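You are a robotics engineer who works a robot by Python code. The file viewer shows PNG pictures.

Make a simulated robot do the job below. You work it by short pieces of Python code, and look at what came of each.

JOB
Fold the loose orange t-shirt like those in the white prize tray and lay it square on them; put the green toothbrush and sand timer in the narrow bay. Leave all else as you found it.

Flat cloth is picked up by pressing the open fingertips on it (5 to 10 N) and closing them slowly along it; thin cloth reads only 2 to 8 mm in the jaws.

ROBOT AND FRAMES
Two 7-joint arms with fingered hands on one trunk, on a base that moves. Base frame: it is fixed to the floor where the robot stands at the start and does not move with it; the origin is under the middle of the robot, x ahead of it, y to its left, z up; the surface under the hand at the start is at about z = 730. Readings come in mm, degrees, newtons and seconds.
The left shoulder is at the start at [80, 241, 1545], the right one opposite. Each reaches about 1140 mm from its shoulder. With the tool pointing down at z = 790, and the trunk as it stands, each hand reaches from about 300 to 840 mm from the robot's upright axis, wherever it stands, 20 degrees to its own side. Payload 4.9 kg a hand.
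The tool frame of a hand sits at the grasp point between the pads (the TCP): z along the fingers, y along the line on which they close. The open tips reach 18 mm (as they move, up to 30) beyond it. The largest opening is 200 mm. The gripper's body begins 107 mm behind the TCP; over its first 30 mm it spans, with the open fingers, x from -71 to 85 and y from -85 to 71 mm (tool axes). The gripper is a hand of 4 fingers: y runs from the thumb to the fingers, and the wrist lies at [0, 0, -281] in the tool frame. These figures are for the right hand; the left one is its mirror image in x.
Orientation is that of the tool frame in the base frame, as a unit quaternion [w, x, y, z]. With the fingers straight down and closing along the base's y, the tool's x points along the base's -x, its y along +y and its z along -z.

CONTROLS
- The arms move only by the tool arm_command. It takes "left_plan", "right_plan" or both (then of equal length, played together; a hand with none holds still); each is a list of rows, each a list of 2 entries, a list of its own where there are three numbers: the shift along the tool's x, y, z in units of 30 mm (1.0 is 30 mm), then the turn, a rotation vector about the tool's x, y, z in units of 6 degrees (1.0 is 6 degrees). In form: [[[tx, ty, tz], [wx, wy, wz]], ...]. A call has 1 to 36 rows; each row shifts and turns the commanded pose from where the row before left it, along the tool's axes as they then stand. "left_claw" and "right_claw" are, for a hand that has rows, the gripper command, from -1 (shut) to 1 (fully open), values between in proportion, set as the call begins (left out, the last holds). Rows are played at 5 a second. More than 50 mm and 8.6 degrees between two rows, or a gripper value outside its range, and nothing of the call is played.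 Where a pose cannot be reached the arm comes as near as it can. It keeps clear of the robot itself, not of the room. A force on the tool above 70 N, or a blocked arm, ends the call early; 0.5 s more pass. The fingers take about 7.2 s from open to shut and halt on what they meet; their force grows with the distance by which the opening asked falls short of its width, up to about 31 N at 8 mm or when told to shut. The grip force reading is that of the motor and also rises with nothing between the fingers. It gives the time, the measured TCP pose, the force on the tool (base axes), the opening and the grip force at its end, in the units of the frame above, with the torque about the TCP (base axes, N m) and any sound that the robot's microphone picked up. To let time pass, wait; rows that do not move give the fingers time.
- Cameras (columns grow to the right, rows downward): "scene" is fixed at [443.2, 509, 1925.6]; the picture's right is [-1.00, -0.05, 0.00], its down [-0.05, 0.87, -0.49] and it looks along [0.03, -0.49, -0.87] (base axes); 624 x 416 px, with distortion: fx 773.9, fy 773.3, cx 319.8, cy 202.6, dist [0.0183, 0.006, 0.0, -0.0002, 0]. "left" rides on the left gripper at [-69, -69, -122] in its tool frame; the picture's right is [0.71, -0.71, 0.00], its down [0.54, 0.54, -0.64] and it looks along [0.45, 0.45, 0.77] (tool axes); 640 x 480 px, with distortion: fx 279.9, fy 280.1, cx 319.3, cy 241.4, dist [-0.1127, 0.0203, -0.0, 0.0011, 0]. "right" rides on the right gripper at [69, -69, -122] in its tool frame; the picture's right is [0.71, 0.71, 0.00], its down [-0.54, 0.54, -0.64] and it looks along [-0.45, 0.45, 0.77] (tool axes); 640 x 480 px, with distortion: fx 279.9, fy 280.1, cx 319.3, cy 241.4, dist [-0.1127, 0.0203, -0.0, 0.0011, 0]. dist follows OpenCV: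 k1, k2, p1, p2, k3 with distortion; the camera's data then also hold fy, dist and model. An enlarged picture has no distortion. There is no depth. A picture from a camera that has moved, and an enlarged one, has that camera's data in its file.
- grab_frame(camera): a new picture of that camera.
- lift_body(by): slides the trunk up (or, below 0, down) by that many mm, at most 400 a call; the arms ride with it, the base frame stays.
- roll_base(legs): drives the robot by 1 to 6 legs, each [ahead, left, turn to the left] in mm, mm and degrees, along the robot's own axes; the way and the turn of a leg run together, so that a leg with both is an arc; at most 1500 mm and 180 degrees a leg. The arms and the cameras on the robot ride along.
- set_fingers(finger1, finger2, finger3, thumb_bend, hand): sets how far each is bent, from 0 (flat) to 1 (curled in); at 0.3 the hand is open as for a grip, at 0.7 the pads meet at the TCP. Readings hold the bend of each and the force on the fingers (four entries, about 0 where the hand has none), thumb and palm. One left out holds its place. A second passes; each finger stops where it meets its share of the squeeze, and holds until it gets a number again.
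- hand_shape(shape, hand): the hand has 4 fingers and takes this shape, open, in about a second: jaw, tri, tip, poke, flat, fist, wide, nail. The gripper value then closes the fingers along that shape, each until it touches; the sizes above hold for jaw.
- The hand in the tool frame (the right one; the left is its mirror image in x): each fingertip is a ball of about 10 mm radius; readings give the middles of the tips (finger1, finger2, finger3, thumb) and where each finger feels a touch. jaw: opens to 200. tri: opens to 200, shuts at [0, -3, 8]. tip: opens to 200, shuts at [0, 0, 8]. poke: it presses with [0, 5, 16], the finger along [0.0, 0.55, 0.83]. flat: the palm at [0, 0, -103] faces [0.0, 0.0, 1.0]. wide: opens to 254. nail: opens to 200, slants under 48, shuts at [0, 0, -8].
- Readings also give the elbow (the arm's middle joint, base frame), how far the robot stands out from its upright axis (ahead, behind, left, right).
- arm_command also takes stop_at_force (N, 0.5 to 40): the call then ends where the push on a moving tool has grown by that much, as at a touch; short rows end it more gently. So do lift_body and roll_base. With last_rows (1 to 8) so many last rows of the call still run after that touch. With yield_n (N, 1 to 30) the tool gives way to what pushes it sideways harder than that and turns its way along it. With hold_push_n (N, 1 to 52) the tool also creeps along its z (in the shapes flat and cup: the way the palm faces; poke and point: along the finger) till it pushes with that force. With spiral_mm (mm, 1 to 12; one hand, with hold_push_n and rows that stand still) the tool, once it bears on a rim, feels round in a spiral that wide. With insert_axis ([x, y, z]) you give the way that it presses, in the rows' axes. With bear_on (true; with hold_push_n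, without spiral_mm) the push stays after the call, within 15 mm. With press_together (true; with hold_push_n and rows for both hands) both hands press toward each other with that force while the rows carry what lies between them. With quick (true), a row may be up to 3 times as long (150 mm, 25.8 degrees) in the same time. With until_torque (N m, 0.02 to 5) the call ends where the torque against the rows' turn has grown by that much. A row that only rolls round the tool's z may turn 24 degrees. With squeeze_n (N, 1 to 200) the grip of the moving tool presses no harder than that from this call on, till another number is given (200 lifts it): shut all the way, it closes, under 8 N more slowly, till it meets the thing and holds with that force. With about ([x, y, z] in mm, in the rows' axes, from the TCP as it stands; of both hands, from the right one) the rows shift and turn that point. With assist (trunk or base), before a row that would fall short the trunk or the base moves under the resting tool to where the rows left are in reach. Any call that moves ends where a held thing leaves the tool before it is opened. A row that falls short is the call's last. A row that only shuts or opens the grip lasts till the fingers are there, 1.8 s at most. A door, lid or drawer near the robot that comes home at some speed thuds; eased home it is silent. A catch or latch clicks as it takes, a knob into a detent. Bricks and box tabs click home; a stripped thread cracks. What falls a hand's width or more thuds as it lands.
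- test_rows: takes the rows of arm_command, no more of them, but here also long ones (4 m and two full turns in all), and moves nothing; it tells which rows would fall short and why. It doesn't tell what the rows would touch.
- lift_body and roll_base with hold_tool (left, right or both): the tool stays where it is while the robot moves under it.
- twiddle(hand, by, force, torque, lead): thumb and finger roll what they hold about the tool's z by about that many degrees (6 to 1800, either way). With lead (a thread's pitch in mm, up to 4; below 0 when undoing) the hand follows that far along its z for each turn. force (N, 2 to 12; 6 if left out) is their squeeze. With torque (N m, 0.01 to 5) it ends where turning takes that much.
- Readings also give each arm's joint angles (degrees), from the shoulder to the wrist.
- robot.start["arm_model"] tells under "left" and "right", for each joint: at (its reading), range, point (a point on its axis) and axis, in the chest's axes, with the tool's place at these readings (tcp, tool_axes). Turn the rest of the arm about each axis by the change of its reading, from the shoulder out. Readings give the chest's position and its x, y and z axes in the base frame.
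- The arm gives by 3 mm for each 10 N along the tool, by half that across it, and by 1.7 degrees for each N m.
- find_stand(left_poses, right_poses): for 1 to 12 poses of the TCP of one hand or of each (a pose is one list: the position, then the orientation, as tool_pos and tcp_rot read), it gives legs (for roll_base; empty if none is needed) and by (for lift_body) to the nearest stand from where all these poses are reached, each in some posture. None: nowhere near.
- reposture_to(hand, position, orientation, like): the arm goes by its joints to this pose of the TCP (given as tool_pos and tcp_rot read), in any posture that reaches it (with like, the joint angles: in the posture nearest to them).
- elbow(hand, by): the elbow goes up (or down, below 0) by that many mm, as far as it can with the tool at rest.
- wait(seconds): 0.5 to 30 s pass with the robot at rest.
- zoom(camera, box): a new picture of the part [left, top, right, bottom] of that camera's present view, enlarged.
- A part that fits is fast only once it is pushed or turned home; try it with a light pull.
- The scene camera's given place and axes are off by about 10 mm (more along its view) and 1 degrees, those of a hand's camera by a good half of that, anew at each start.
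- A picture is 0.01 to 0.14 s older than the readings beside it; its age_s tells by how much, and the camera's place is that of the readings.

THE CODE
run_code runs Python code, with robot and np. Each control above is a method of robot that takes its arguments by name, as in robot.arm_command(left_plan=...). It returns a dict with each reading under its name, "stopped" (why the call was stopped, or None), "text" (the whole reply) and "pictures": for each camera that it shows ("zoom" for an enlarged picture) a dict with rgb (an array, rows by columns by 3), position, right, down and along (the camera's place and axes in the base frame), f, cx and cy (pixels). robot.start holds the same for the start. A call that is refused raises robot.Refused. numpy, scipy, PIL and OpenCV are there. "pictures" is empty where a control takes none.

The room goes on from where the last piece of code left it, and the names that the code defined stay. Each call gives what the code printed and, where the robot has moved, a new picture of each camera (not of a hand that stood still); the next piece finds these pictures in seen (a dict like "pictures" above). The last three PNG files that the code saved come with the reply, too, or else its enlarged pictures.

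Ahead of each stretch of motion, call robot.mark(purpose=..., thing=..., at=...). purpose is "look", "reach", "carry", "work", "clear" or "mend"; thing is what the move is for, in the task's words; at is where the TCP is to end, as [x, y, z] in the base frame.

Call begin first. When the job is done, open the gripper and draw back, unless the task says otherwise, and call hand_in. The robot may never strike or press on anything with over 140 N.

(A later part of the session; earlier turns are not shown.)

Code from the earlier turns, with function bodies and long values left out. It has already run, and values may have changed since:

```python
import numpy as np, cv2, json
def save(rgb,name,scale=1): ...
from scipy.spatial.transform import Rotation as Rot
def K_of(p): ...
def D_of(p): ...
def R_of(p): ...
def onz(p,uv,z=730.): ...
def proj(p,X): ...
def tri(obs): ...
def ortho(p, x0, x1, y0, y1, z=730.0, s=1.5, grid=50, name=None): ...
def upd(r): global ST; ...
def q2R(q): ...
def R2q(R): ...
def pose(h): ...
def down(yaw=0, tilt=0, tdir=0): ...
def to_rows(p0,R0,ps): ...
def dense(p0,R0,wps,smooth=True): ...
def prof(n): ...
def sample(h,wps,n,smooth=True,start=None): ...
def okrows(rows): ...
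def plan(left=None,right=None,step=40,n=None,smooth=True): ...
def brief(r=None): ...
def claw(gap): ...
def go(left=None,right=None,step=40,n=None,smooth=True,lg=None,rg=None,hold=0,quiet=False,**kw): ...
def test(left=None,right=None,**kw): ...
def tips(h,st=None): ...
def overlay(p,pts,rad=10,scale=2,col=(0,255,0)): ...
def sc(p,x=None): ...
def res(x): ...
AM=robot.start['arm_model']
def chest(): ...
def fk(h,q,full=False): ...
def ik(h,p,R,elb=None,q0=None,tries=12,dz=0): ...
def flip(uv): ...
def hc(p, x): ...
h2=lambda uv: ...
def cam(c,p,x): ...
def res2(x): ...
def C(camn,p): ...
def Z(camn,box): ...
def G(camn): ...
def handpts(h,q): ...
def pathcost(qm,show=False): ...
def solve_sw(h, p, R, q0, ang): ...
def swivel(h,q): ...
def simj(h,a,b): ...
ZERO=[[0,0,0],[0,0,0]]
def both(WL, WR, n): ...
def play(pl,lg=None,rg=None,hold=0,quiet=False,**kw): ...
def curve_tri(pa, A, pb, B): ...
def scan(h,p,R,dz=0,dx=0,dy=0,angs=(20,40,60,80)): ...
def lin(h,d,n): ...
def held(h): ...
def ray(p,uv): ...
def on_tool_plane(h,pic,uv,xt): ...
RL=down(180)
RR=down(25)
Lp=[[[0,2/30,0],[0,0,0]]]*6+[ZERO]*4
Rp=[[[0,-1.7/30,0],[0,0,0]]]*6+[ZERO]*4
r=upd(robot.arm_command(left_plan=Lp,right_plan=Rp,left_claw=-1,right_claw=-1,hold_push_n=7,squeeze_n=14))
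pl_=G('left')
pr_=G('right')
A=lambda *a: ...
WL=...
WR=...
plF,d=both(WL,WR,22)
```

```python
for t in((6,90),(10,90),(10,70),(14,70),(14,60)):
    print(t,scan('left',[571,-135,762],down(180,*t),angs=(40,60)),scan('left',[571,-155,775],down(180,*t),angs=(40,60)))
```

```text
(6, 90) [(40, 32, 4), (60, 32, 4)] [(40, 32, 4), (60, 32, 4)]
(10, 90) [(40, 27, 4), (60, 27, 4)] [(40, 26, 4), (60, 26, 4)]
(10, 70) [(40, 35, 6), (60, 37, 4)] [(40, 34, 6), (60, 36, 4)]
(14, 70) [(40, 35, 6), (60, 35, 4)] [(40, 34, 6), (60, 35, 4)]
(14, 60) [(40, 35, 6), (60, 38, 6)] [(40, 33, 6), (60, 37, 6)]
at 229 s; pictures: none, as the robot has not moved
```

```python
WL=[(A(571,-24,772),down(180)),(A(571,-40,790),down(180,3,80)),(A(571,-69,798),down(180,6,80)),(A(571,-98,791),down(180,10,78)),(A(571,-114,776),down(180,12,75))]
plF,d=both(WL,WR,22)
print(robot.test_rows(**plF)['text'].split('\n')[0])
robot.mark(purpose='work',thing='left side of the orange t-shirt',at=[571,-120,765])
r=play(plF)
print(held('left'),held('right'))
pl_=G('left');pr_=G('right')
save(pl_['rgb'][::-1,::-1],'b.png',2);save(pr_['rgb'],'c.png',2)
zs=Z('scene',[240,120,540,320]);ortho(zs,100,680,-300,100,z=737,s=1.6,name='a.png')
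```

```text
every row is in reach
left p [ 569.9 -114.1  773.6] z [ 0.05  0.2  -0.98] y [ 0.   -0.98 -0.2 ] F [-0.2, 0.7, -0.5] gap 0.0 grip 14.2 J [2.0, 68.0, -111.8, 45.7, 77.1, -66.3, -36.5] elb [284.0, 69.0, 1263.0]
right p [ 265.6 -153.9  802.9] z [ 0.    0.17 -0.98] y [0.25 0.95 0.17] F [-0.9, -0.3, -0.2] gap 0.0 grip 14.6 J [49.7, 40.9, -110.6, 110.0, 41.1, -83.0, -6.9] elb [86.0, -578.0, 1097.0]
t 234.7 stopped None chest [-199.4, -149.4, 1444.5]
  > left joints allow a turn about the tool's z of: [130.0, -210.0]
  > right joints allow a turn about the tool's z of: [210.0, -210.0]
(18.9, [0.0, 10.0, 9.0], [-1.0, -9.0, 9.0], 14.2) (18.9, [1.0, 11.0, 10.0], [-0.0, -8.0, 9.0], 14.6)
at 235 s; pictures: scene, right, left, b.png, c.png, a.png
```

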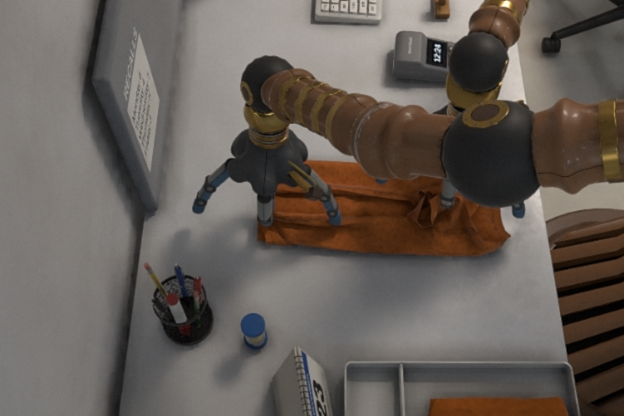

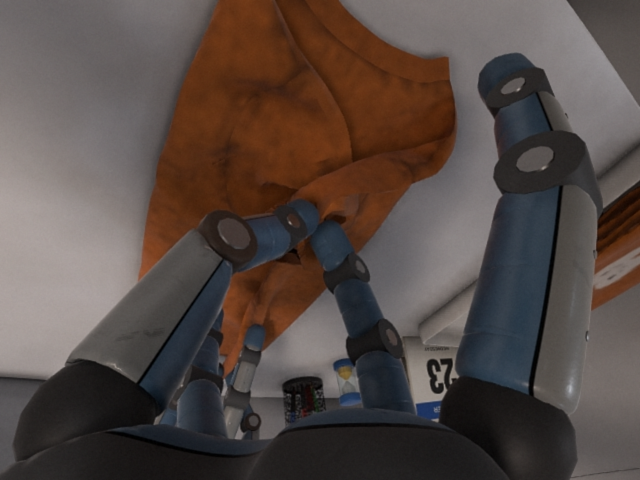

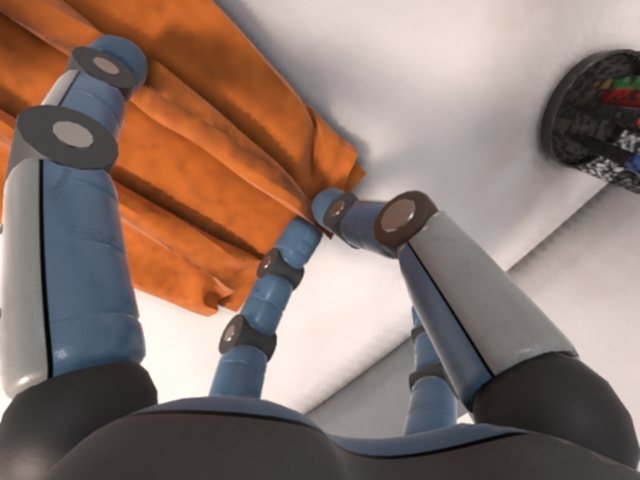

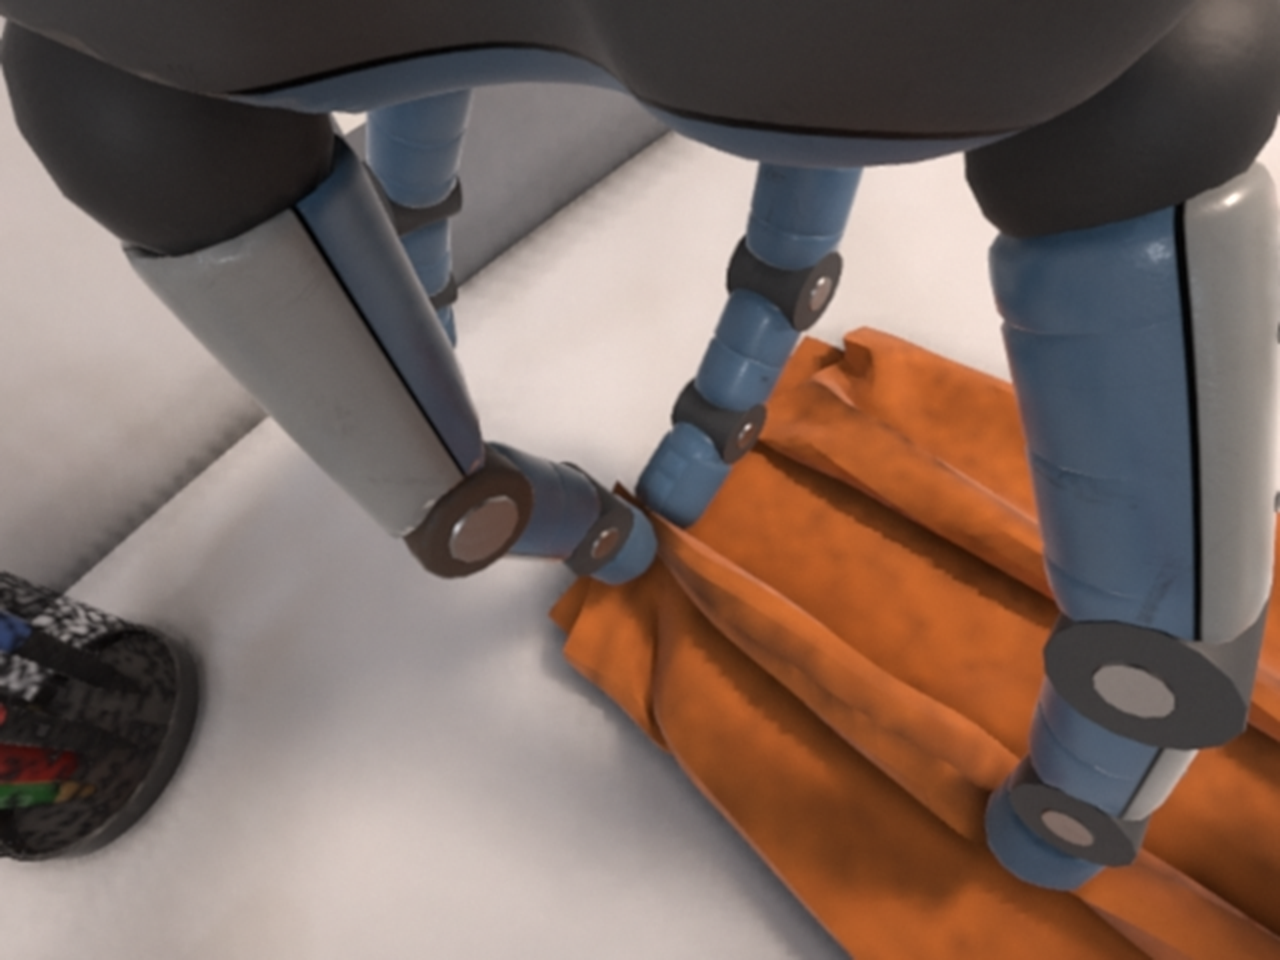

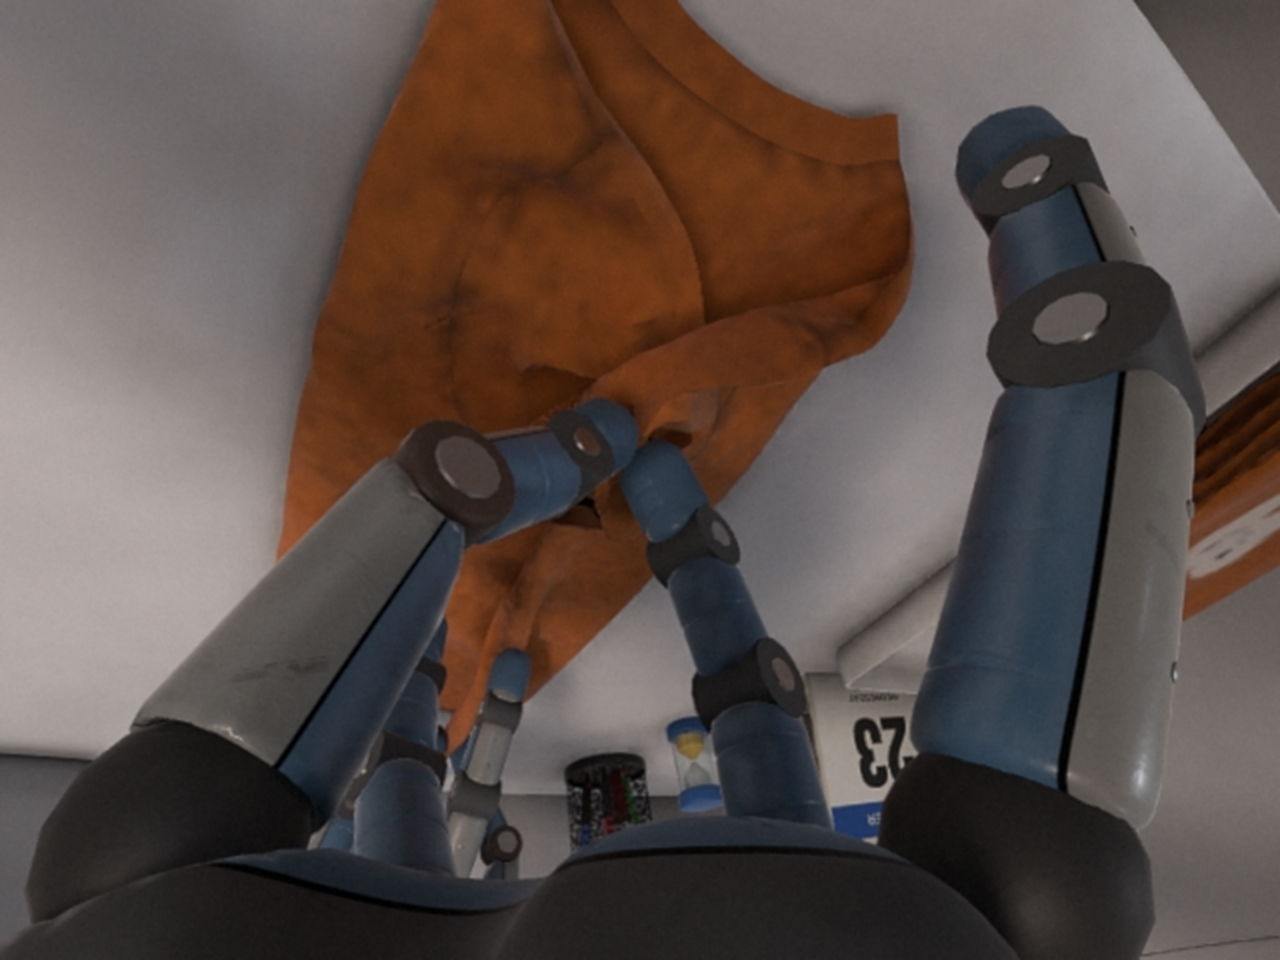

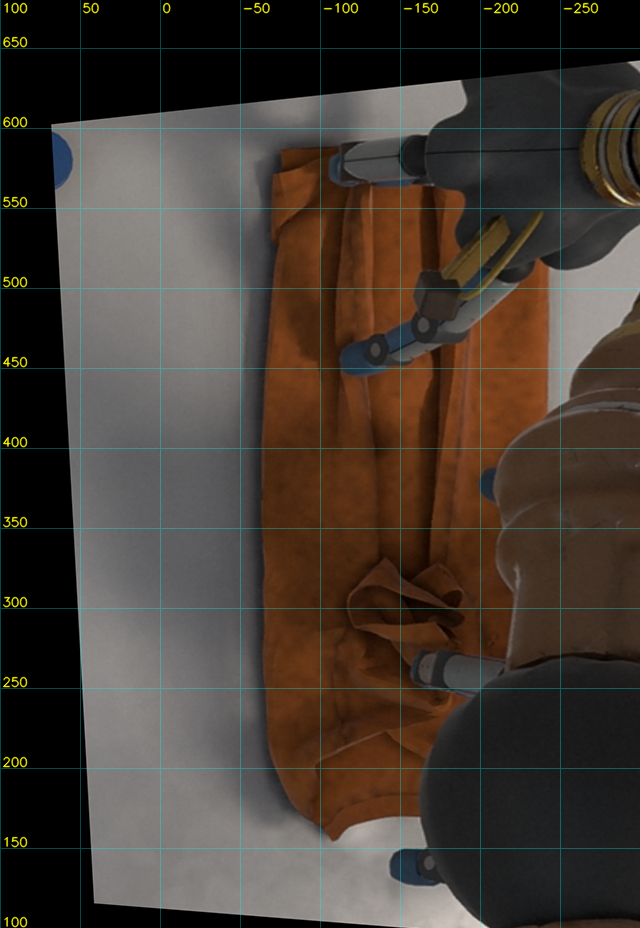

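```python
zs=Z('scene',[385,150,535,265]);save(zs['rgb'],'a.png',1.6)
zr=Z('right',[240,60,480,280]); save(zr['rgb'],'b.png',1.6)
print(tips('right').round(), tips('left').round())
```

```text
[[ 153. -125.  802.]
 [ 268. -142.  795.]
 [ 378. -181.  793.]
 [ 264. -160.  793.]] [[ 455. -111.  762.]
 [ 571. -122.  763.]
 [ 686. -114.  773.]
 [ 570. -104.  767.]]
at 235 s; pictures: a.png, b.png
```

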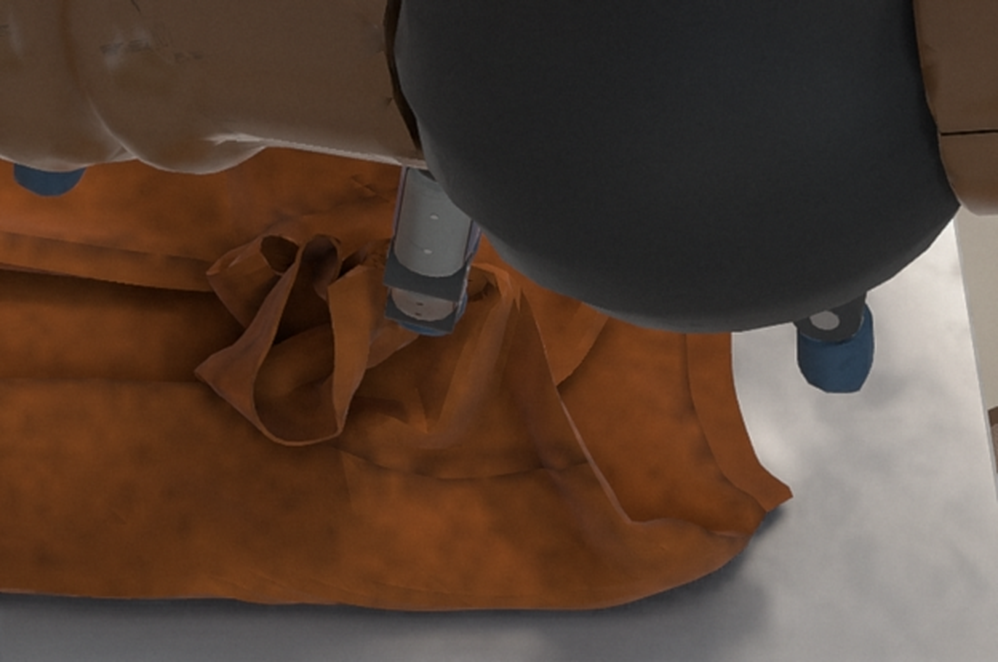

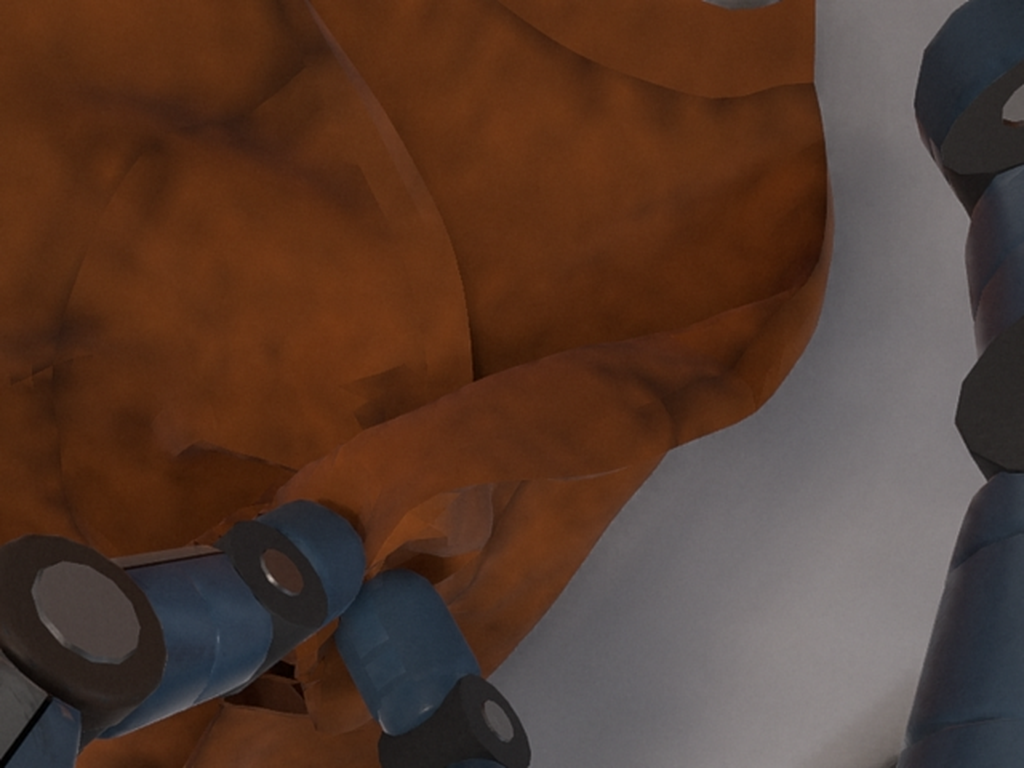

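```python
WL=[(A(571,-121,768),down(180,12,80)),(A(571,-126,761),down(180,10,88))]
WR=[(A(266,-174,795),down(-15,10,90)),(A(267,-186,776),down(-15,10,90))]
pl,d=both(WL,WR,7)
print(robot.test_rows(**pl)['text'].split('\n')[0])
r=play(pl)
print(held('left'),held('right'))
pl_=G('left');pr_=G('right')
save(pl_['rgb'][::-1,::-1],'b.png',2);save(pr_['rgb'],'c.png',2)
zs=Z('scene',[240,120,540,320]);ortho(zs,100,680,-300,100,z=737,s=1.6,name='a.png')
```

```text
every row is in reach
left p [ 571.5 -126.6  761.4] z [ 0.01  0.18 -0.98] y [ 0.   -0.98 -0.18] F [1.3, 0.6, 0.4] gap 0.0 grip 13.8 J [-2.7, 65.6, -108.2, 35.7, 80.7, -66.7, -43.6] elb [273.0, 35.0, 1248.0]
right p [ 266.3 -185.5  775.3] z [ 0.    0.17 -0.98] y [0.26 0.95 0.17] F [0.0, -0.4, -0.3] gap 0.0 grip 13.6 J [54.7, 41.7, -114.8, 108.4, 41.0, -79.0, -9.6] elb [69.0, -599.0, 1099.0]
t 236.8 stopped None chest [-199.4, -149.6, 1444.5]
  > left joints allow a turn about the tool's z of: [120.0, -220.0]
  > right joints allow a turn about the tool's z of: [210.0, -210.0]
(18.9, [0.0, 10.0, 9.0], [-1.0, -9.0, 9.0], 13.8) (18.9, [1.0, 11.0, 10.0], [-0.0, -8.0, 9.0], 13.6)
at 237 s; pictures: scene, right, left, b.png, c.png, a.png
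```

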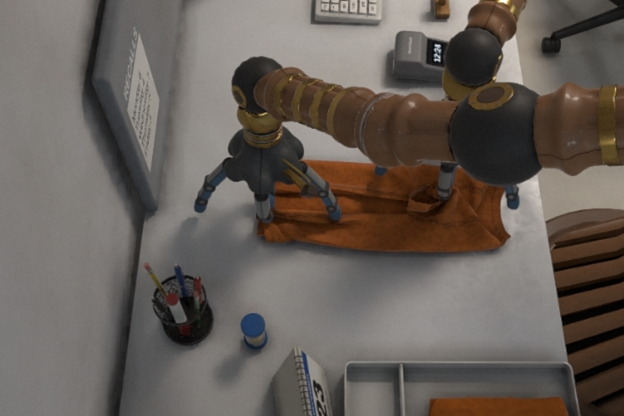

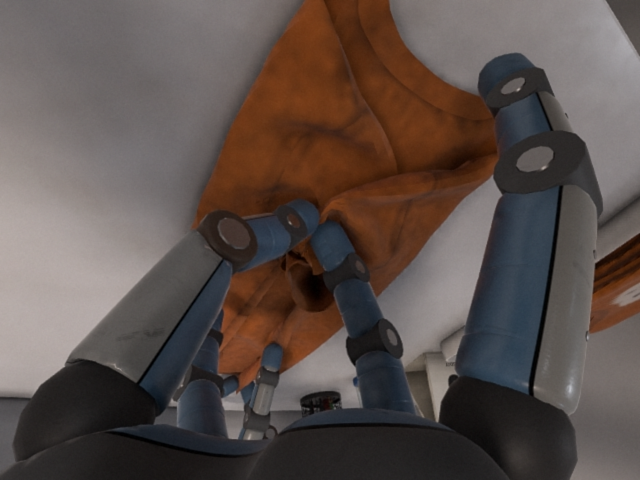

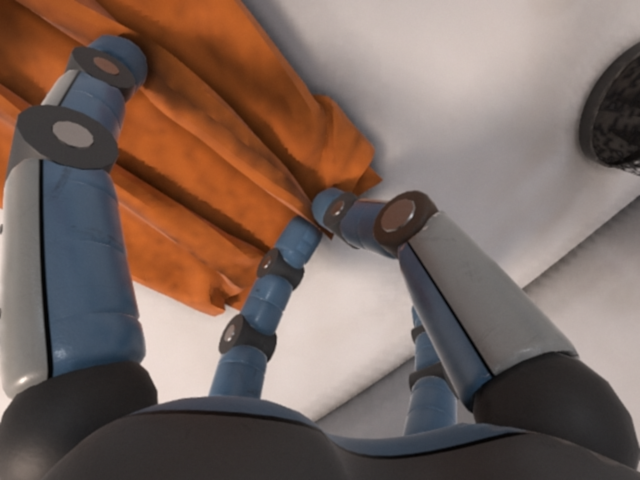

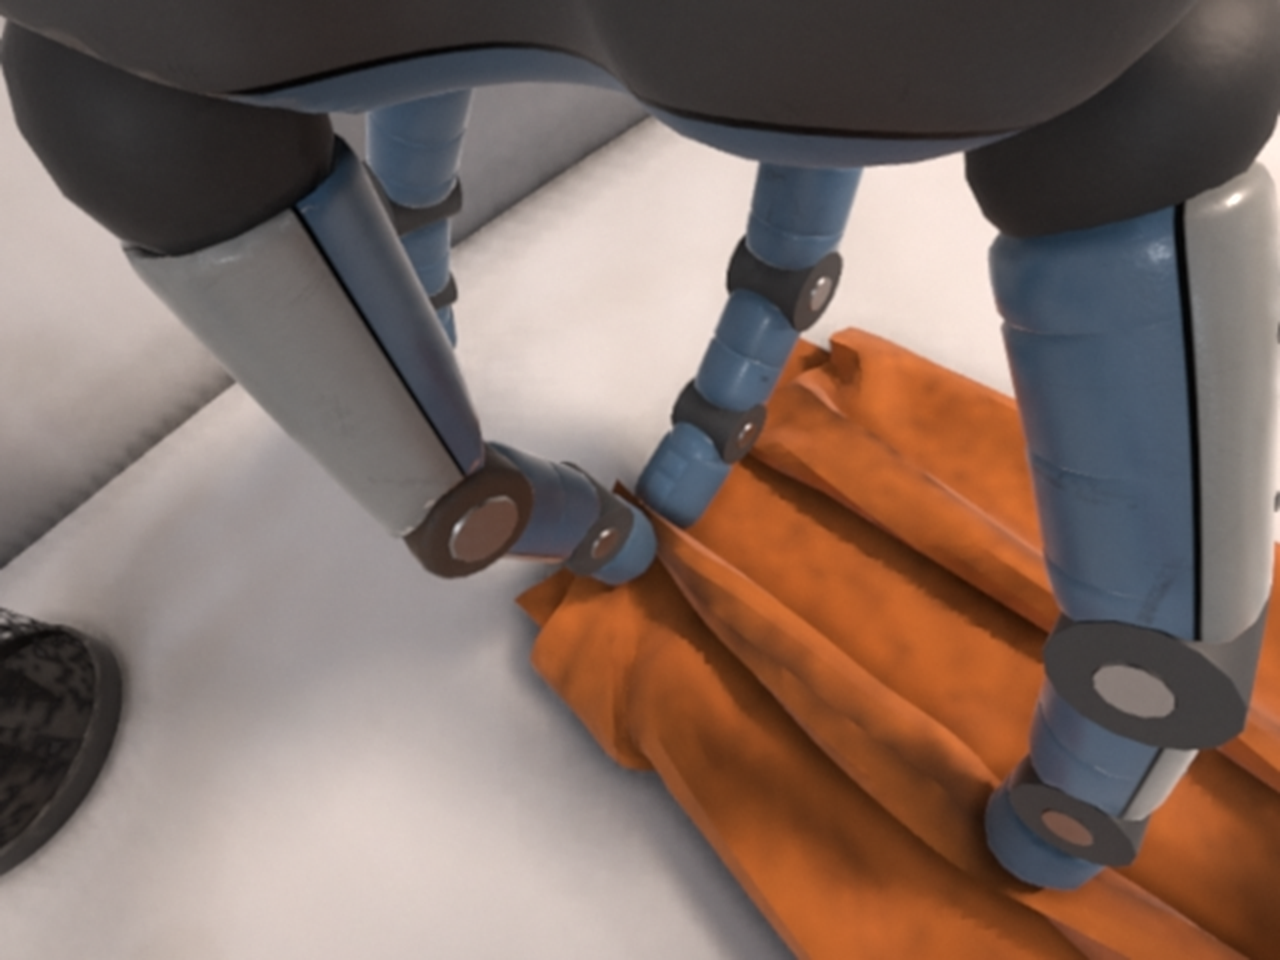

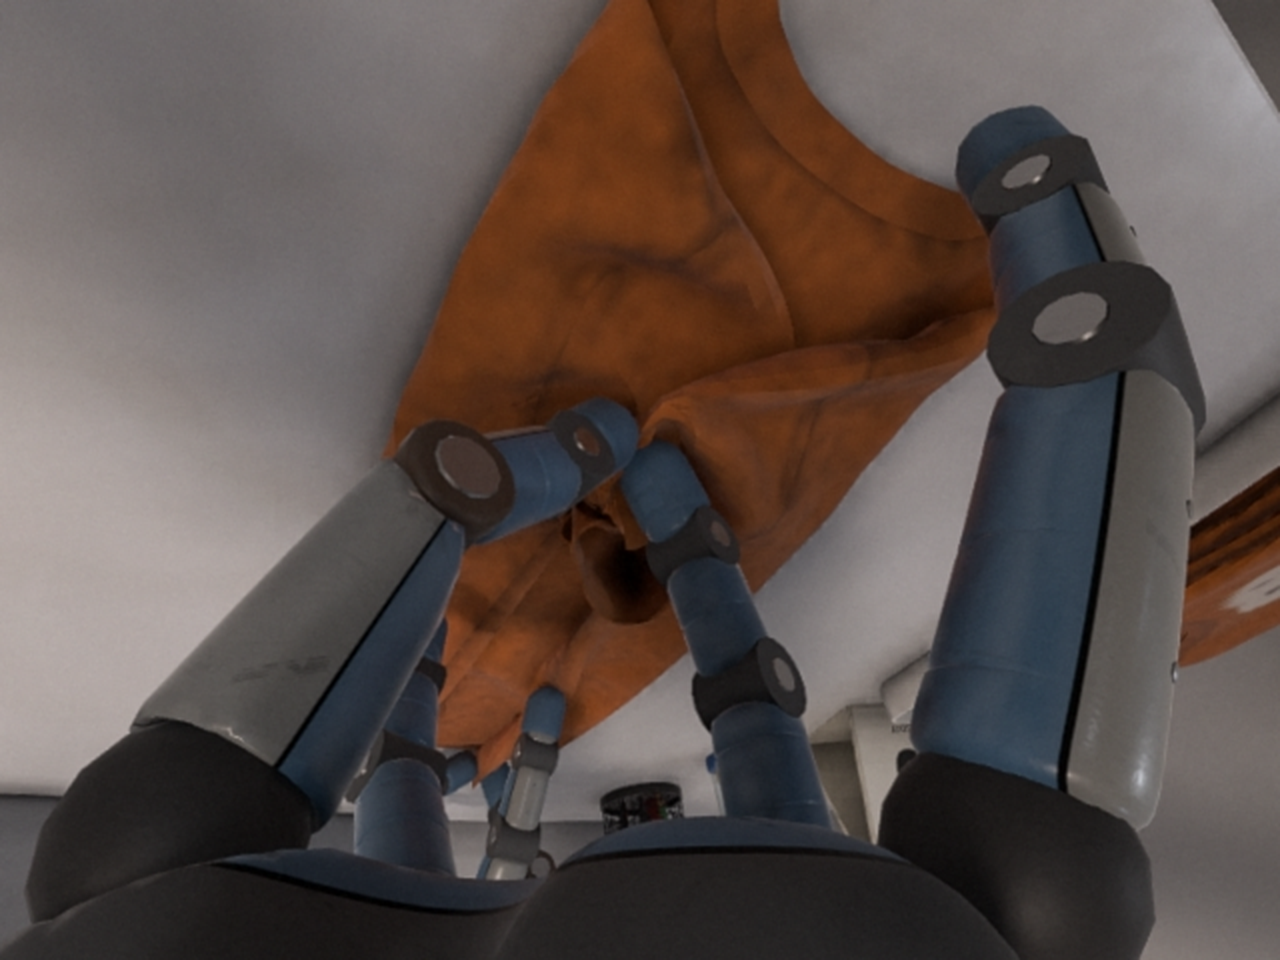

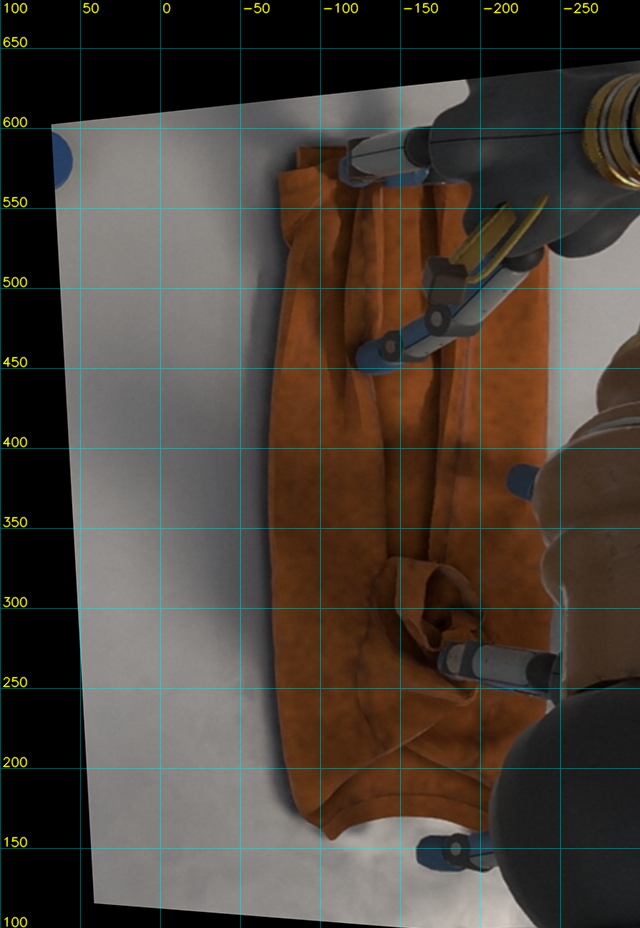

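```python
pL,RL=pose('left');pR,RR=pose('right')
robot.mark(purpose='clear',thing='left side of the orange t-shirt',at=[565,-160,800])
pl,d=both([(pL+[0,-16,0],RL)],[(pR+[-4,-15,-2],RR)],5)
print(robot.test_rows(**pl)['text'].split('\n')[0])
r=play(pl,lg=34,rg=34,hold=1,quiet=True)
print(held('left'),held('right'))
pL,RL=pose('left');pR,RR=pose('right')
pl,d=both([(pL+[0,-17,5],down(180,8,85)),(pL+[-6,-26,45],down(180,4,60))],[(pR+[-3,-20,2],RR),(pR+[0,-45,45],down(-8,12,90))],8)
print(robot.test_rows(**pl)['text'].split('\n')[0])
r=play(pl)
pl_=G('left');pr_=G('right')
save(pl_['rgb'][::-1,::-1],'b.png',2);save(pr_['rgb'],'c.png',2)
zs=Z('scene',[240,120,540,320]);ortho(zs,100,680,-300,100,z=737,s=1.6,name='a.png')
```

```text
every row is in reach
(53.6, [0.0, 27.0, 8.0], [-0.0, -26.0, 8.0], 0.0) (53.4, [-0.0, 26.0, 8.0], [0.0, -27.0, 8.0], 0.1)
every row is in reach
left p [ 565.4 -168.4  806.2] z [ 0.03  0.06 -1.  ] y [-0.   -1.   -0.06] F [-0.5, 0.9, -0.5] gap 35.8 grip 0.0 J [3.4, 69.7, -108.1, 50.5, 80.6, -64.8, -36.8] elb [290.0, 79.0, 1278.0]
right p [ 262.2 -245.4  818. ] z [-0.01  0.21 -0.98] y [0.14 0.97 0.2 ] F [-1.5, -0.5, 0.6] gap 35.5 grip 0.0 J [62.5, 49.4, -117.6, 115.8, 47.7, -77.4, -18.1] elb [58.0, -662.0, 1140.0]
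t 241.5 stopped None chest [-199.4, -150.1, 1445.0]
  > left joints allow a turn about the tool's z of: [130.0, -210.0]
  > right joints allow a turn about the tool's z of: [220.0, -200.0]
at 241 s; pictures: scene, right, left, b.png, c.png, a.png
```

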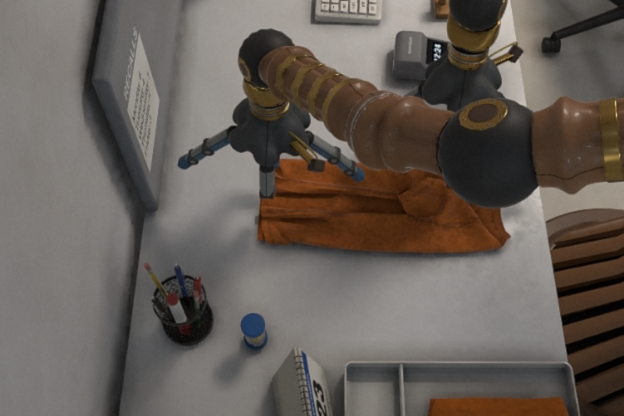

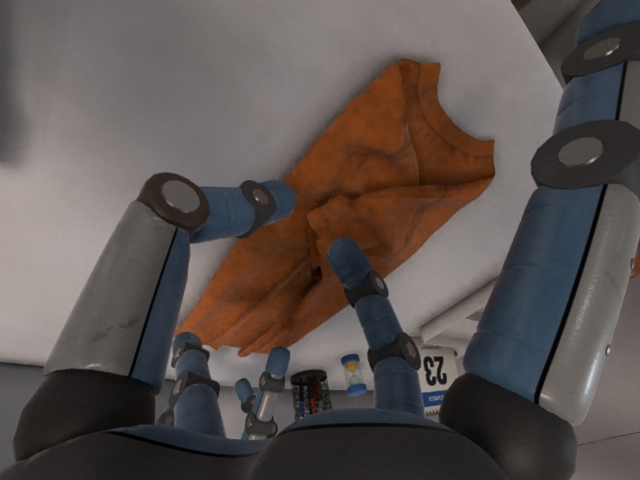

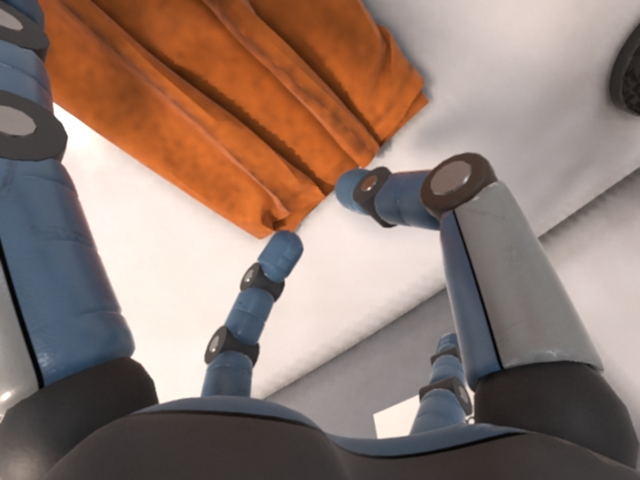

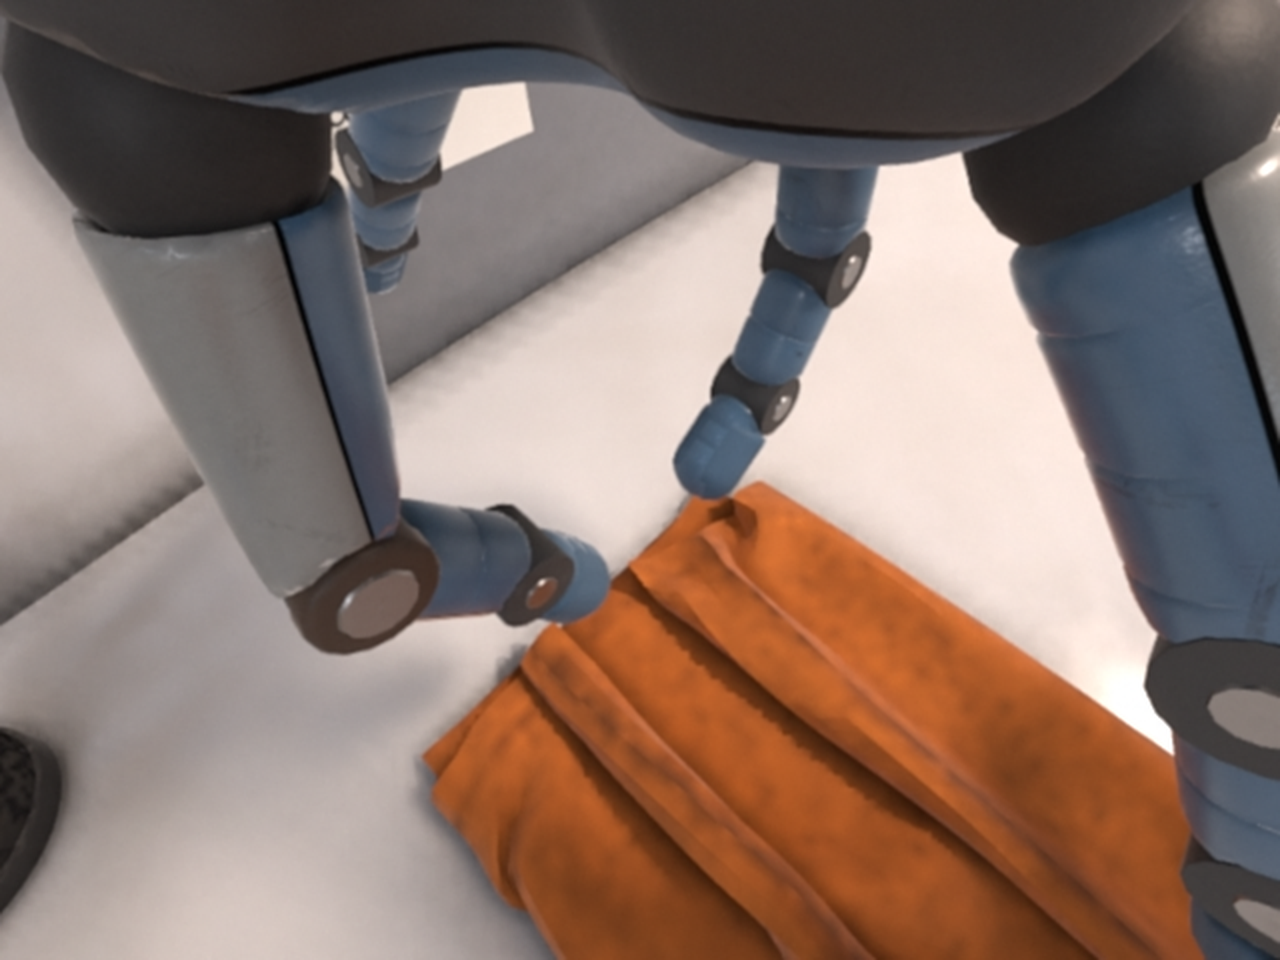

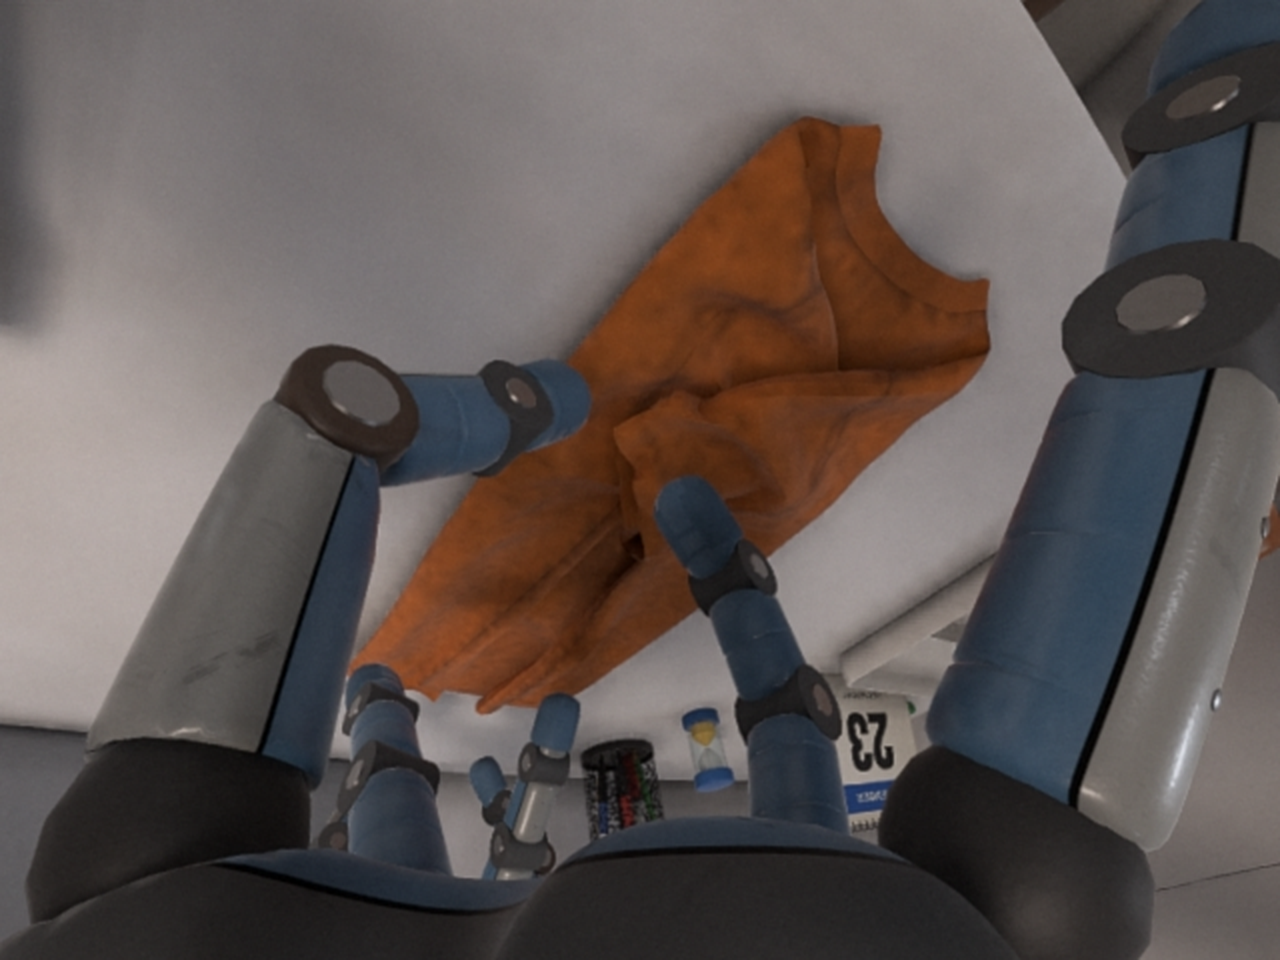

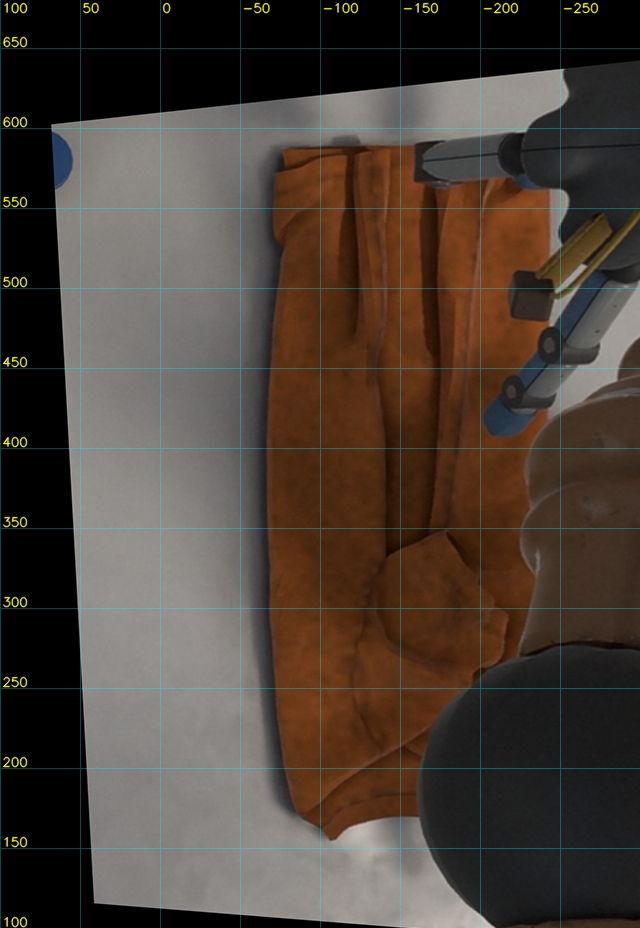

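```python
print(AM['right']['range'])
YC=-157.
def mir(p,R,yc=YC):
    M=np.diag([1,-1,1.]);Mt=np.diag([-1,1,1.])
    return np.array([p[0],2*yc-p[1],p[2]]),Rot.from_matrix(M@R.as_matrix()@Mt)
p,R=mir(A(0,0,0),down(20,15,110));print(np.degrees((R.inv()*down(160,15,-110)).magnitude()))
def jt(h,p,R,a,q0,dz=0,dx=0,dy=0):
    q,e=solve_sw(h,np.array(p,float)-[dx,dy,dz],R,np.array(q0,float),a);return q,e
for name,ys in(('A',(25,60,90,120,155)),('B',(-155,-120,-90,-60,-25))):
  for a in(30,60):
    q=np.array([30,50,-110,90,50,-70,-40 if name=='A' else 130.])
    print(name,a)
    for yaw,p,t in zip(ys,[(375,-228,752),(330,-228,900),(300,-228,990),(260,-228,900),(190,-228,800)],(15,45,60,45,20)):
        R=down(yaw,t,90)
        q,e=jt('right',p,R,a,q);print('  ',yaw,p,q.round(),round(e,1))
```

```text
[[-107.0, 107.0], [-66.0, 124.0], [-147.0, 147.0], [2.0, 147.0], [-164.0, 164.0], [-115.0, 115.0], [-172.0, 172.0]]
1.020817817875214e-14
A 30
   25 (375, -228, 752) [ 53.  23. -84.  91.  35. -86. -83.] 0.0
   60 (330, -228, 900) [  81.   24.  -95.  108.   66.  -86. -125.] 0.0
   90 (300, -228, 990) [  92.   24.  -99.  115.   82.  -86. -156.] 0.0
   120 (260, -228, 900) [ 102.   25. -116.  117.   64.  -86. -184.] 0.0
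   155 (190, -228, 800) [ 104.   28. -136.  121.   35.  -87. -205.] 0.0
A 60
   25 (375, -228, 752) [  50.   43. -104.   91.   52.  -70.  -67.] 0.0
   60 (330, -228, 900) [  73.   47. -108.  108.   80.  -62. -118.] 0.0
   90 (300, -228, 990) [  82.   48. -109.  115.   97.  -60. -155.] 0.0
   120 (260, -228, 900) [  84.   47. -118.  117.   75.  -61. -175.] 0.0
   155 (190, -228, 800) [  76.   47. -130.  121.   44.  -70. -184.] 0.0
B 30
   -155 (375, -228, 752) [ 53.  23. -84.  91.  35. -86.  97.] 0.0
   -120 (330, -228, 900) [ 81.  24. -95. 108.  66. -86.  55.] 0.0
   -90 (300, -228, 990) [ 92.  24. -99. 115.  82. -86.  24.] 0.0
   -60 (260, -228, 900) [ 102.   25. -116.  117.   64.  -86.   -4.] 0.0
   -25 (190, -228, 800) [ 104.   28. -136.  121.   35.  -87.  -25.] 0.0
B 60
   -155 (375, -228, 752) [  50.   43. -104.   91.   52.  -70.  113.] 0.0
   -120 (330, -228, 900) [  73.   47. -108.  108.   80.  -62.   62.] 0.0
   -90 (300, -228, 990) [  82.   48. -109.  115.   97.  -60.   25.] 0.0
   -60 (260, -228, 900) [  84.   47. -118.  117.   75.  -61.    5.] 0.0
   -25 (190, -228, 800) [  75.   47. -130.  121.   44.  -70.   -4.] 0.0
at 241 s; pictures: none, as the robot has not moved
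```

```python
YC=-156.
def dn(yaw,t,about_tool=False):
    return down(yaw,t,90)
def sym(W): return [mir(p,R,YC) for p,R in W]
def rows_long(h,W):
    p0,R0=pose(h);return to_rows(p0,R0,W)
WR=[(A(330,-260,850),down(-50,25,90)),(A(345,-260,850),down(-110,30,90)),(A(360,-250,820),down(-160,25,110)),(A(360,-230,755),down(-160,22,110)),
    (A(352,-230,820),down(-160,35,100)),(A(325,-230,890),down(-150,50,90)),(A(280,-230,950),down(-125,60,90)),(A(220,-230,985),down(-90,63,90)),
    (A(220,-230,1010),down(-55,58,90)),(A(220,-230,1020),down(-25,45,90)),(A(220,-230,1020),down(-20,30,80))]
WL=sym(WR)
WL[0]=(A(480,-60,860),WL[0][1]);WL[1]=(A(420,-50,860),WL[1][1])
for k in(3,4,6,8,len(WR)):
    r=robot.test_rows(left_plan=rows_long('left',WL[:k]),right_plan=rows_long('right',WR[:k]));print(k,r['text'])
print(r.keys())
```

```text
3 every row is in reach
left fingertips at the last pose, as now bent (base frame): [[498.0, -106.0, 832.0], [367.0, -42.0, 801.0], [225.0, -7.0, 831.0], [350.0, -88.0, 824.0]]
right fingertips at the last pose, as now bent (base frame): [[499.0, -206.0, 833.0], [367.0, -270.0, 802.0], [227.0, -303.0, 830.0], [351.0, -224.0, 825.0]]
4 every row is in reach
left fingertips at the last pose, as now bent (base frame): [[498.0, -127.0, 767.0], [368.0, -61.0, 737.0], [224.0, -28.0, 766.0], [350.0, -108.0, 757.0]]
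right fingertips at the last pose, as now bent (base frame): [[499.0, -185.0, 768.0], [368.0, -251.0, 738.0], [227.0, -283.0, 765.0], [351.0, -204.0, 758.0]]
6 every row is in reach
left fingertips at the last pose, as now bent (base frame): [[450.0, -117.0, 954.0], [338.0, -72.0, 866.0], [198.0, -25.0, 842.0], [311.0, -102.0, 902.0]]
right fingertips at the last pose, as now bent (base frame): [[451.0, -193.0, 955.0], [338.0, -239.0, 868.0], [201.0, -284.0, 842.0], [311.0, -209.0, 903.0]]
8 every row is in reach
left fingertips at the last pose, as now bent (base frame): [[220.0, -134.0, 1120.0], [247.0, -88.0, 981.0], [220.0, -4.0, 860.0], [193.0, -88.0, 981.0]]
right fingertips at the last pose, as now bent (base frame): [[219.0, -175.0, 1121.0], [247.0, -223.0, 982.0], [220.0, -305.0, 863.0], [193.0, -223.0, 981.0]]
11 every row is in reach
left fingertips at the last pose, as now bent (base frame): [[82.0, -120.0, 1043.0], [229.0, -106.0, 1026.0], [356.0, -27.0, 1018.0], [212.0, -63.0, 999.0]]
right fingertips at the last pose, as now bent (base frame): [[81.0, -190.0, 1044.0], [229.0, -204.0, 1027.0], [353.0, -281.0, 1018.0], [212.0, -248.0, 1000.0]]
dict_keys(['stopped', 'text', 'every row is in reach', 'left fingertips at the last pose, as now bent (base frame)', 'right fingertips at the last pose, as now bent (base frame)', 'pictures'])
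at 241 s; pictures: scene
```

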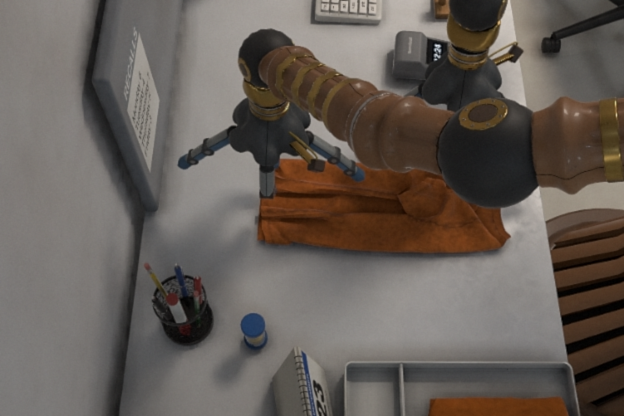

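```python
for sp in (100,130,140,160):
    WR=[(A(420,-290,830),down(10,10,100)),(A(570,-260,800),down(20,8,110)),(A(570,YC-sp/2,755),down(20,8,110))]
    WL=sym(WR);WL[0]=(A(560,-70,830),WL[0][1])
    r=robot.test_rows(left_plan=rows_long('left',WL),right_plan=rows_long('right',WR));print(sp,r['text'][:400])
pl_=G('left')
zl=Z('left',[215,70,455,260])
ortho(zl,470,630,-280,-40,z=738,s=4,grid=20,name='a.png')
zs=Z('scene',[245,150,345,260])
ortho(zs,470,630,-280,-40,z=738,s=4,grid=20,name='b.png')
save(zl['rgb'][::-1,::-1],'c.png',1.6)
```

```text
100 every row is in reach
left fingertips at the last pose, as now bent (base frame): [[434.0, -55.0, 767.0], [561.0, -132.0, 751.0], [708.0, -154.0, 768.0], [579.0, -82.0, 743.0]]
right fingertips at the last pose, as now bent (base frame): [[434.0, -258.0, 769.0], [561.0, -180.0, 752.0], [705.0, -159.0, 768.0], [579.0, -231.0, 745.0]]
130 every row is in reach
left fingertips at the last pose, as now bent (base frame): [[434.0, -40.0, 767.0], [561.0, -117.0, 751.0], [708.0, -139.0, 768.0], [579.0, -67.0, 743.0]]
right fingertips at the last pose, as now bent (base frame): [[434.0, -273.0, 769.0], [561.0, -195.0, 752.0], [705.0, -174.0, 768.0], [579.0, -246.0, 745.0]]
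140 every row is in reach
left fingertips at the last pose, as now bent (base frame): [[434.0, -35.0, 767.0], [561.0, -112.0, 751.0], [708.0, -134.0, 768.0], [579.0, -62.0, 743.0]]
right fingertips at the last pose, as now bent (base frame): [[434.0, -278.0, 769.0], [561.0, -200.0, 752.0], [705.0, -179.0, 768.0], [579.0, -251.0, 745.0]]
160 every row is in reach
left fingertips at the last pose, as now bent (base frame): [[434.0, -25.0, 767.0], [561.0, -102.0, 751.0], [708.0, -124.0, 768.0], [579.0, -52.0, 743.0]]
right fingertips at the last pose, as now bent (base frame): [[434.0, -288.0, 769.0], [561.0, -210.0, 752.0], [705.0, -189.0, 768.0], [579.0, -261.0, 745.0]]
at 241 s; pictures: scene, a.png, b.png, c.png
```

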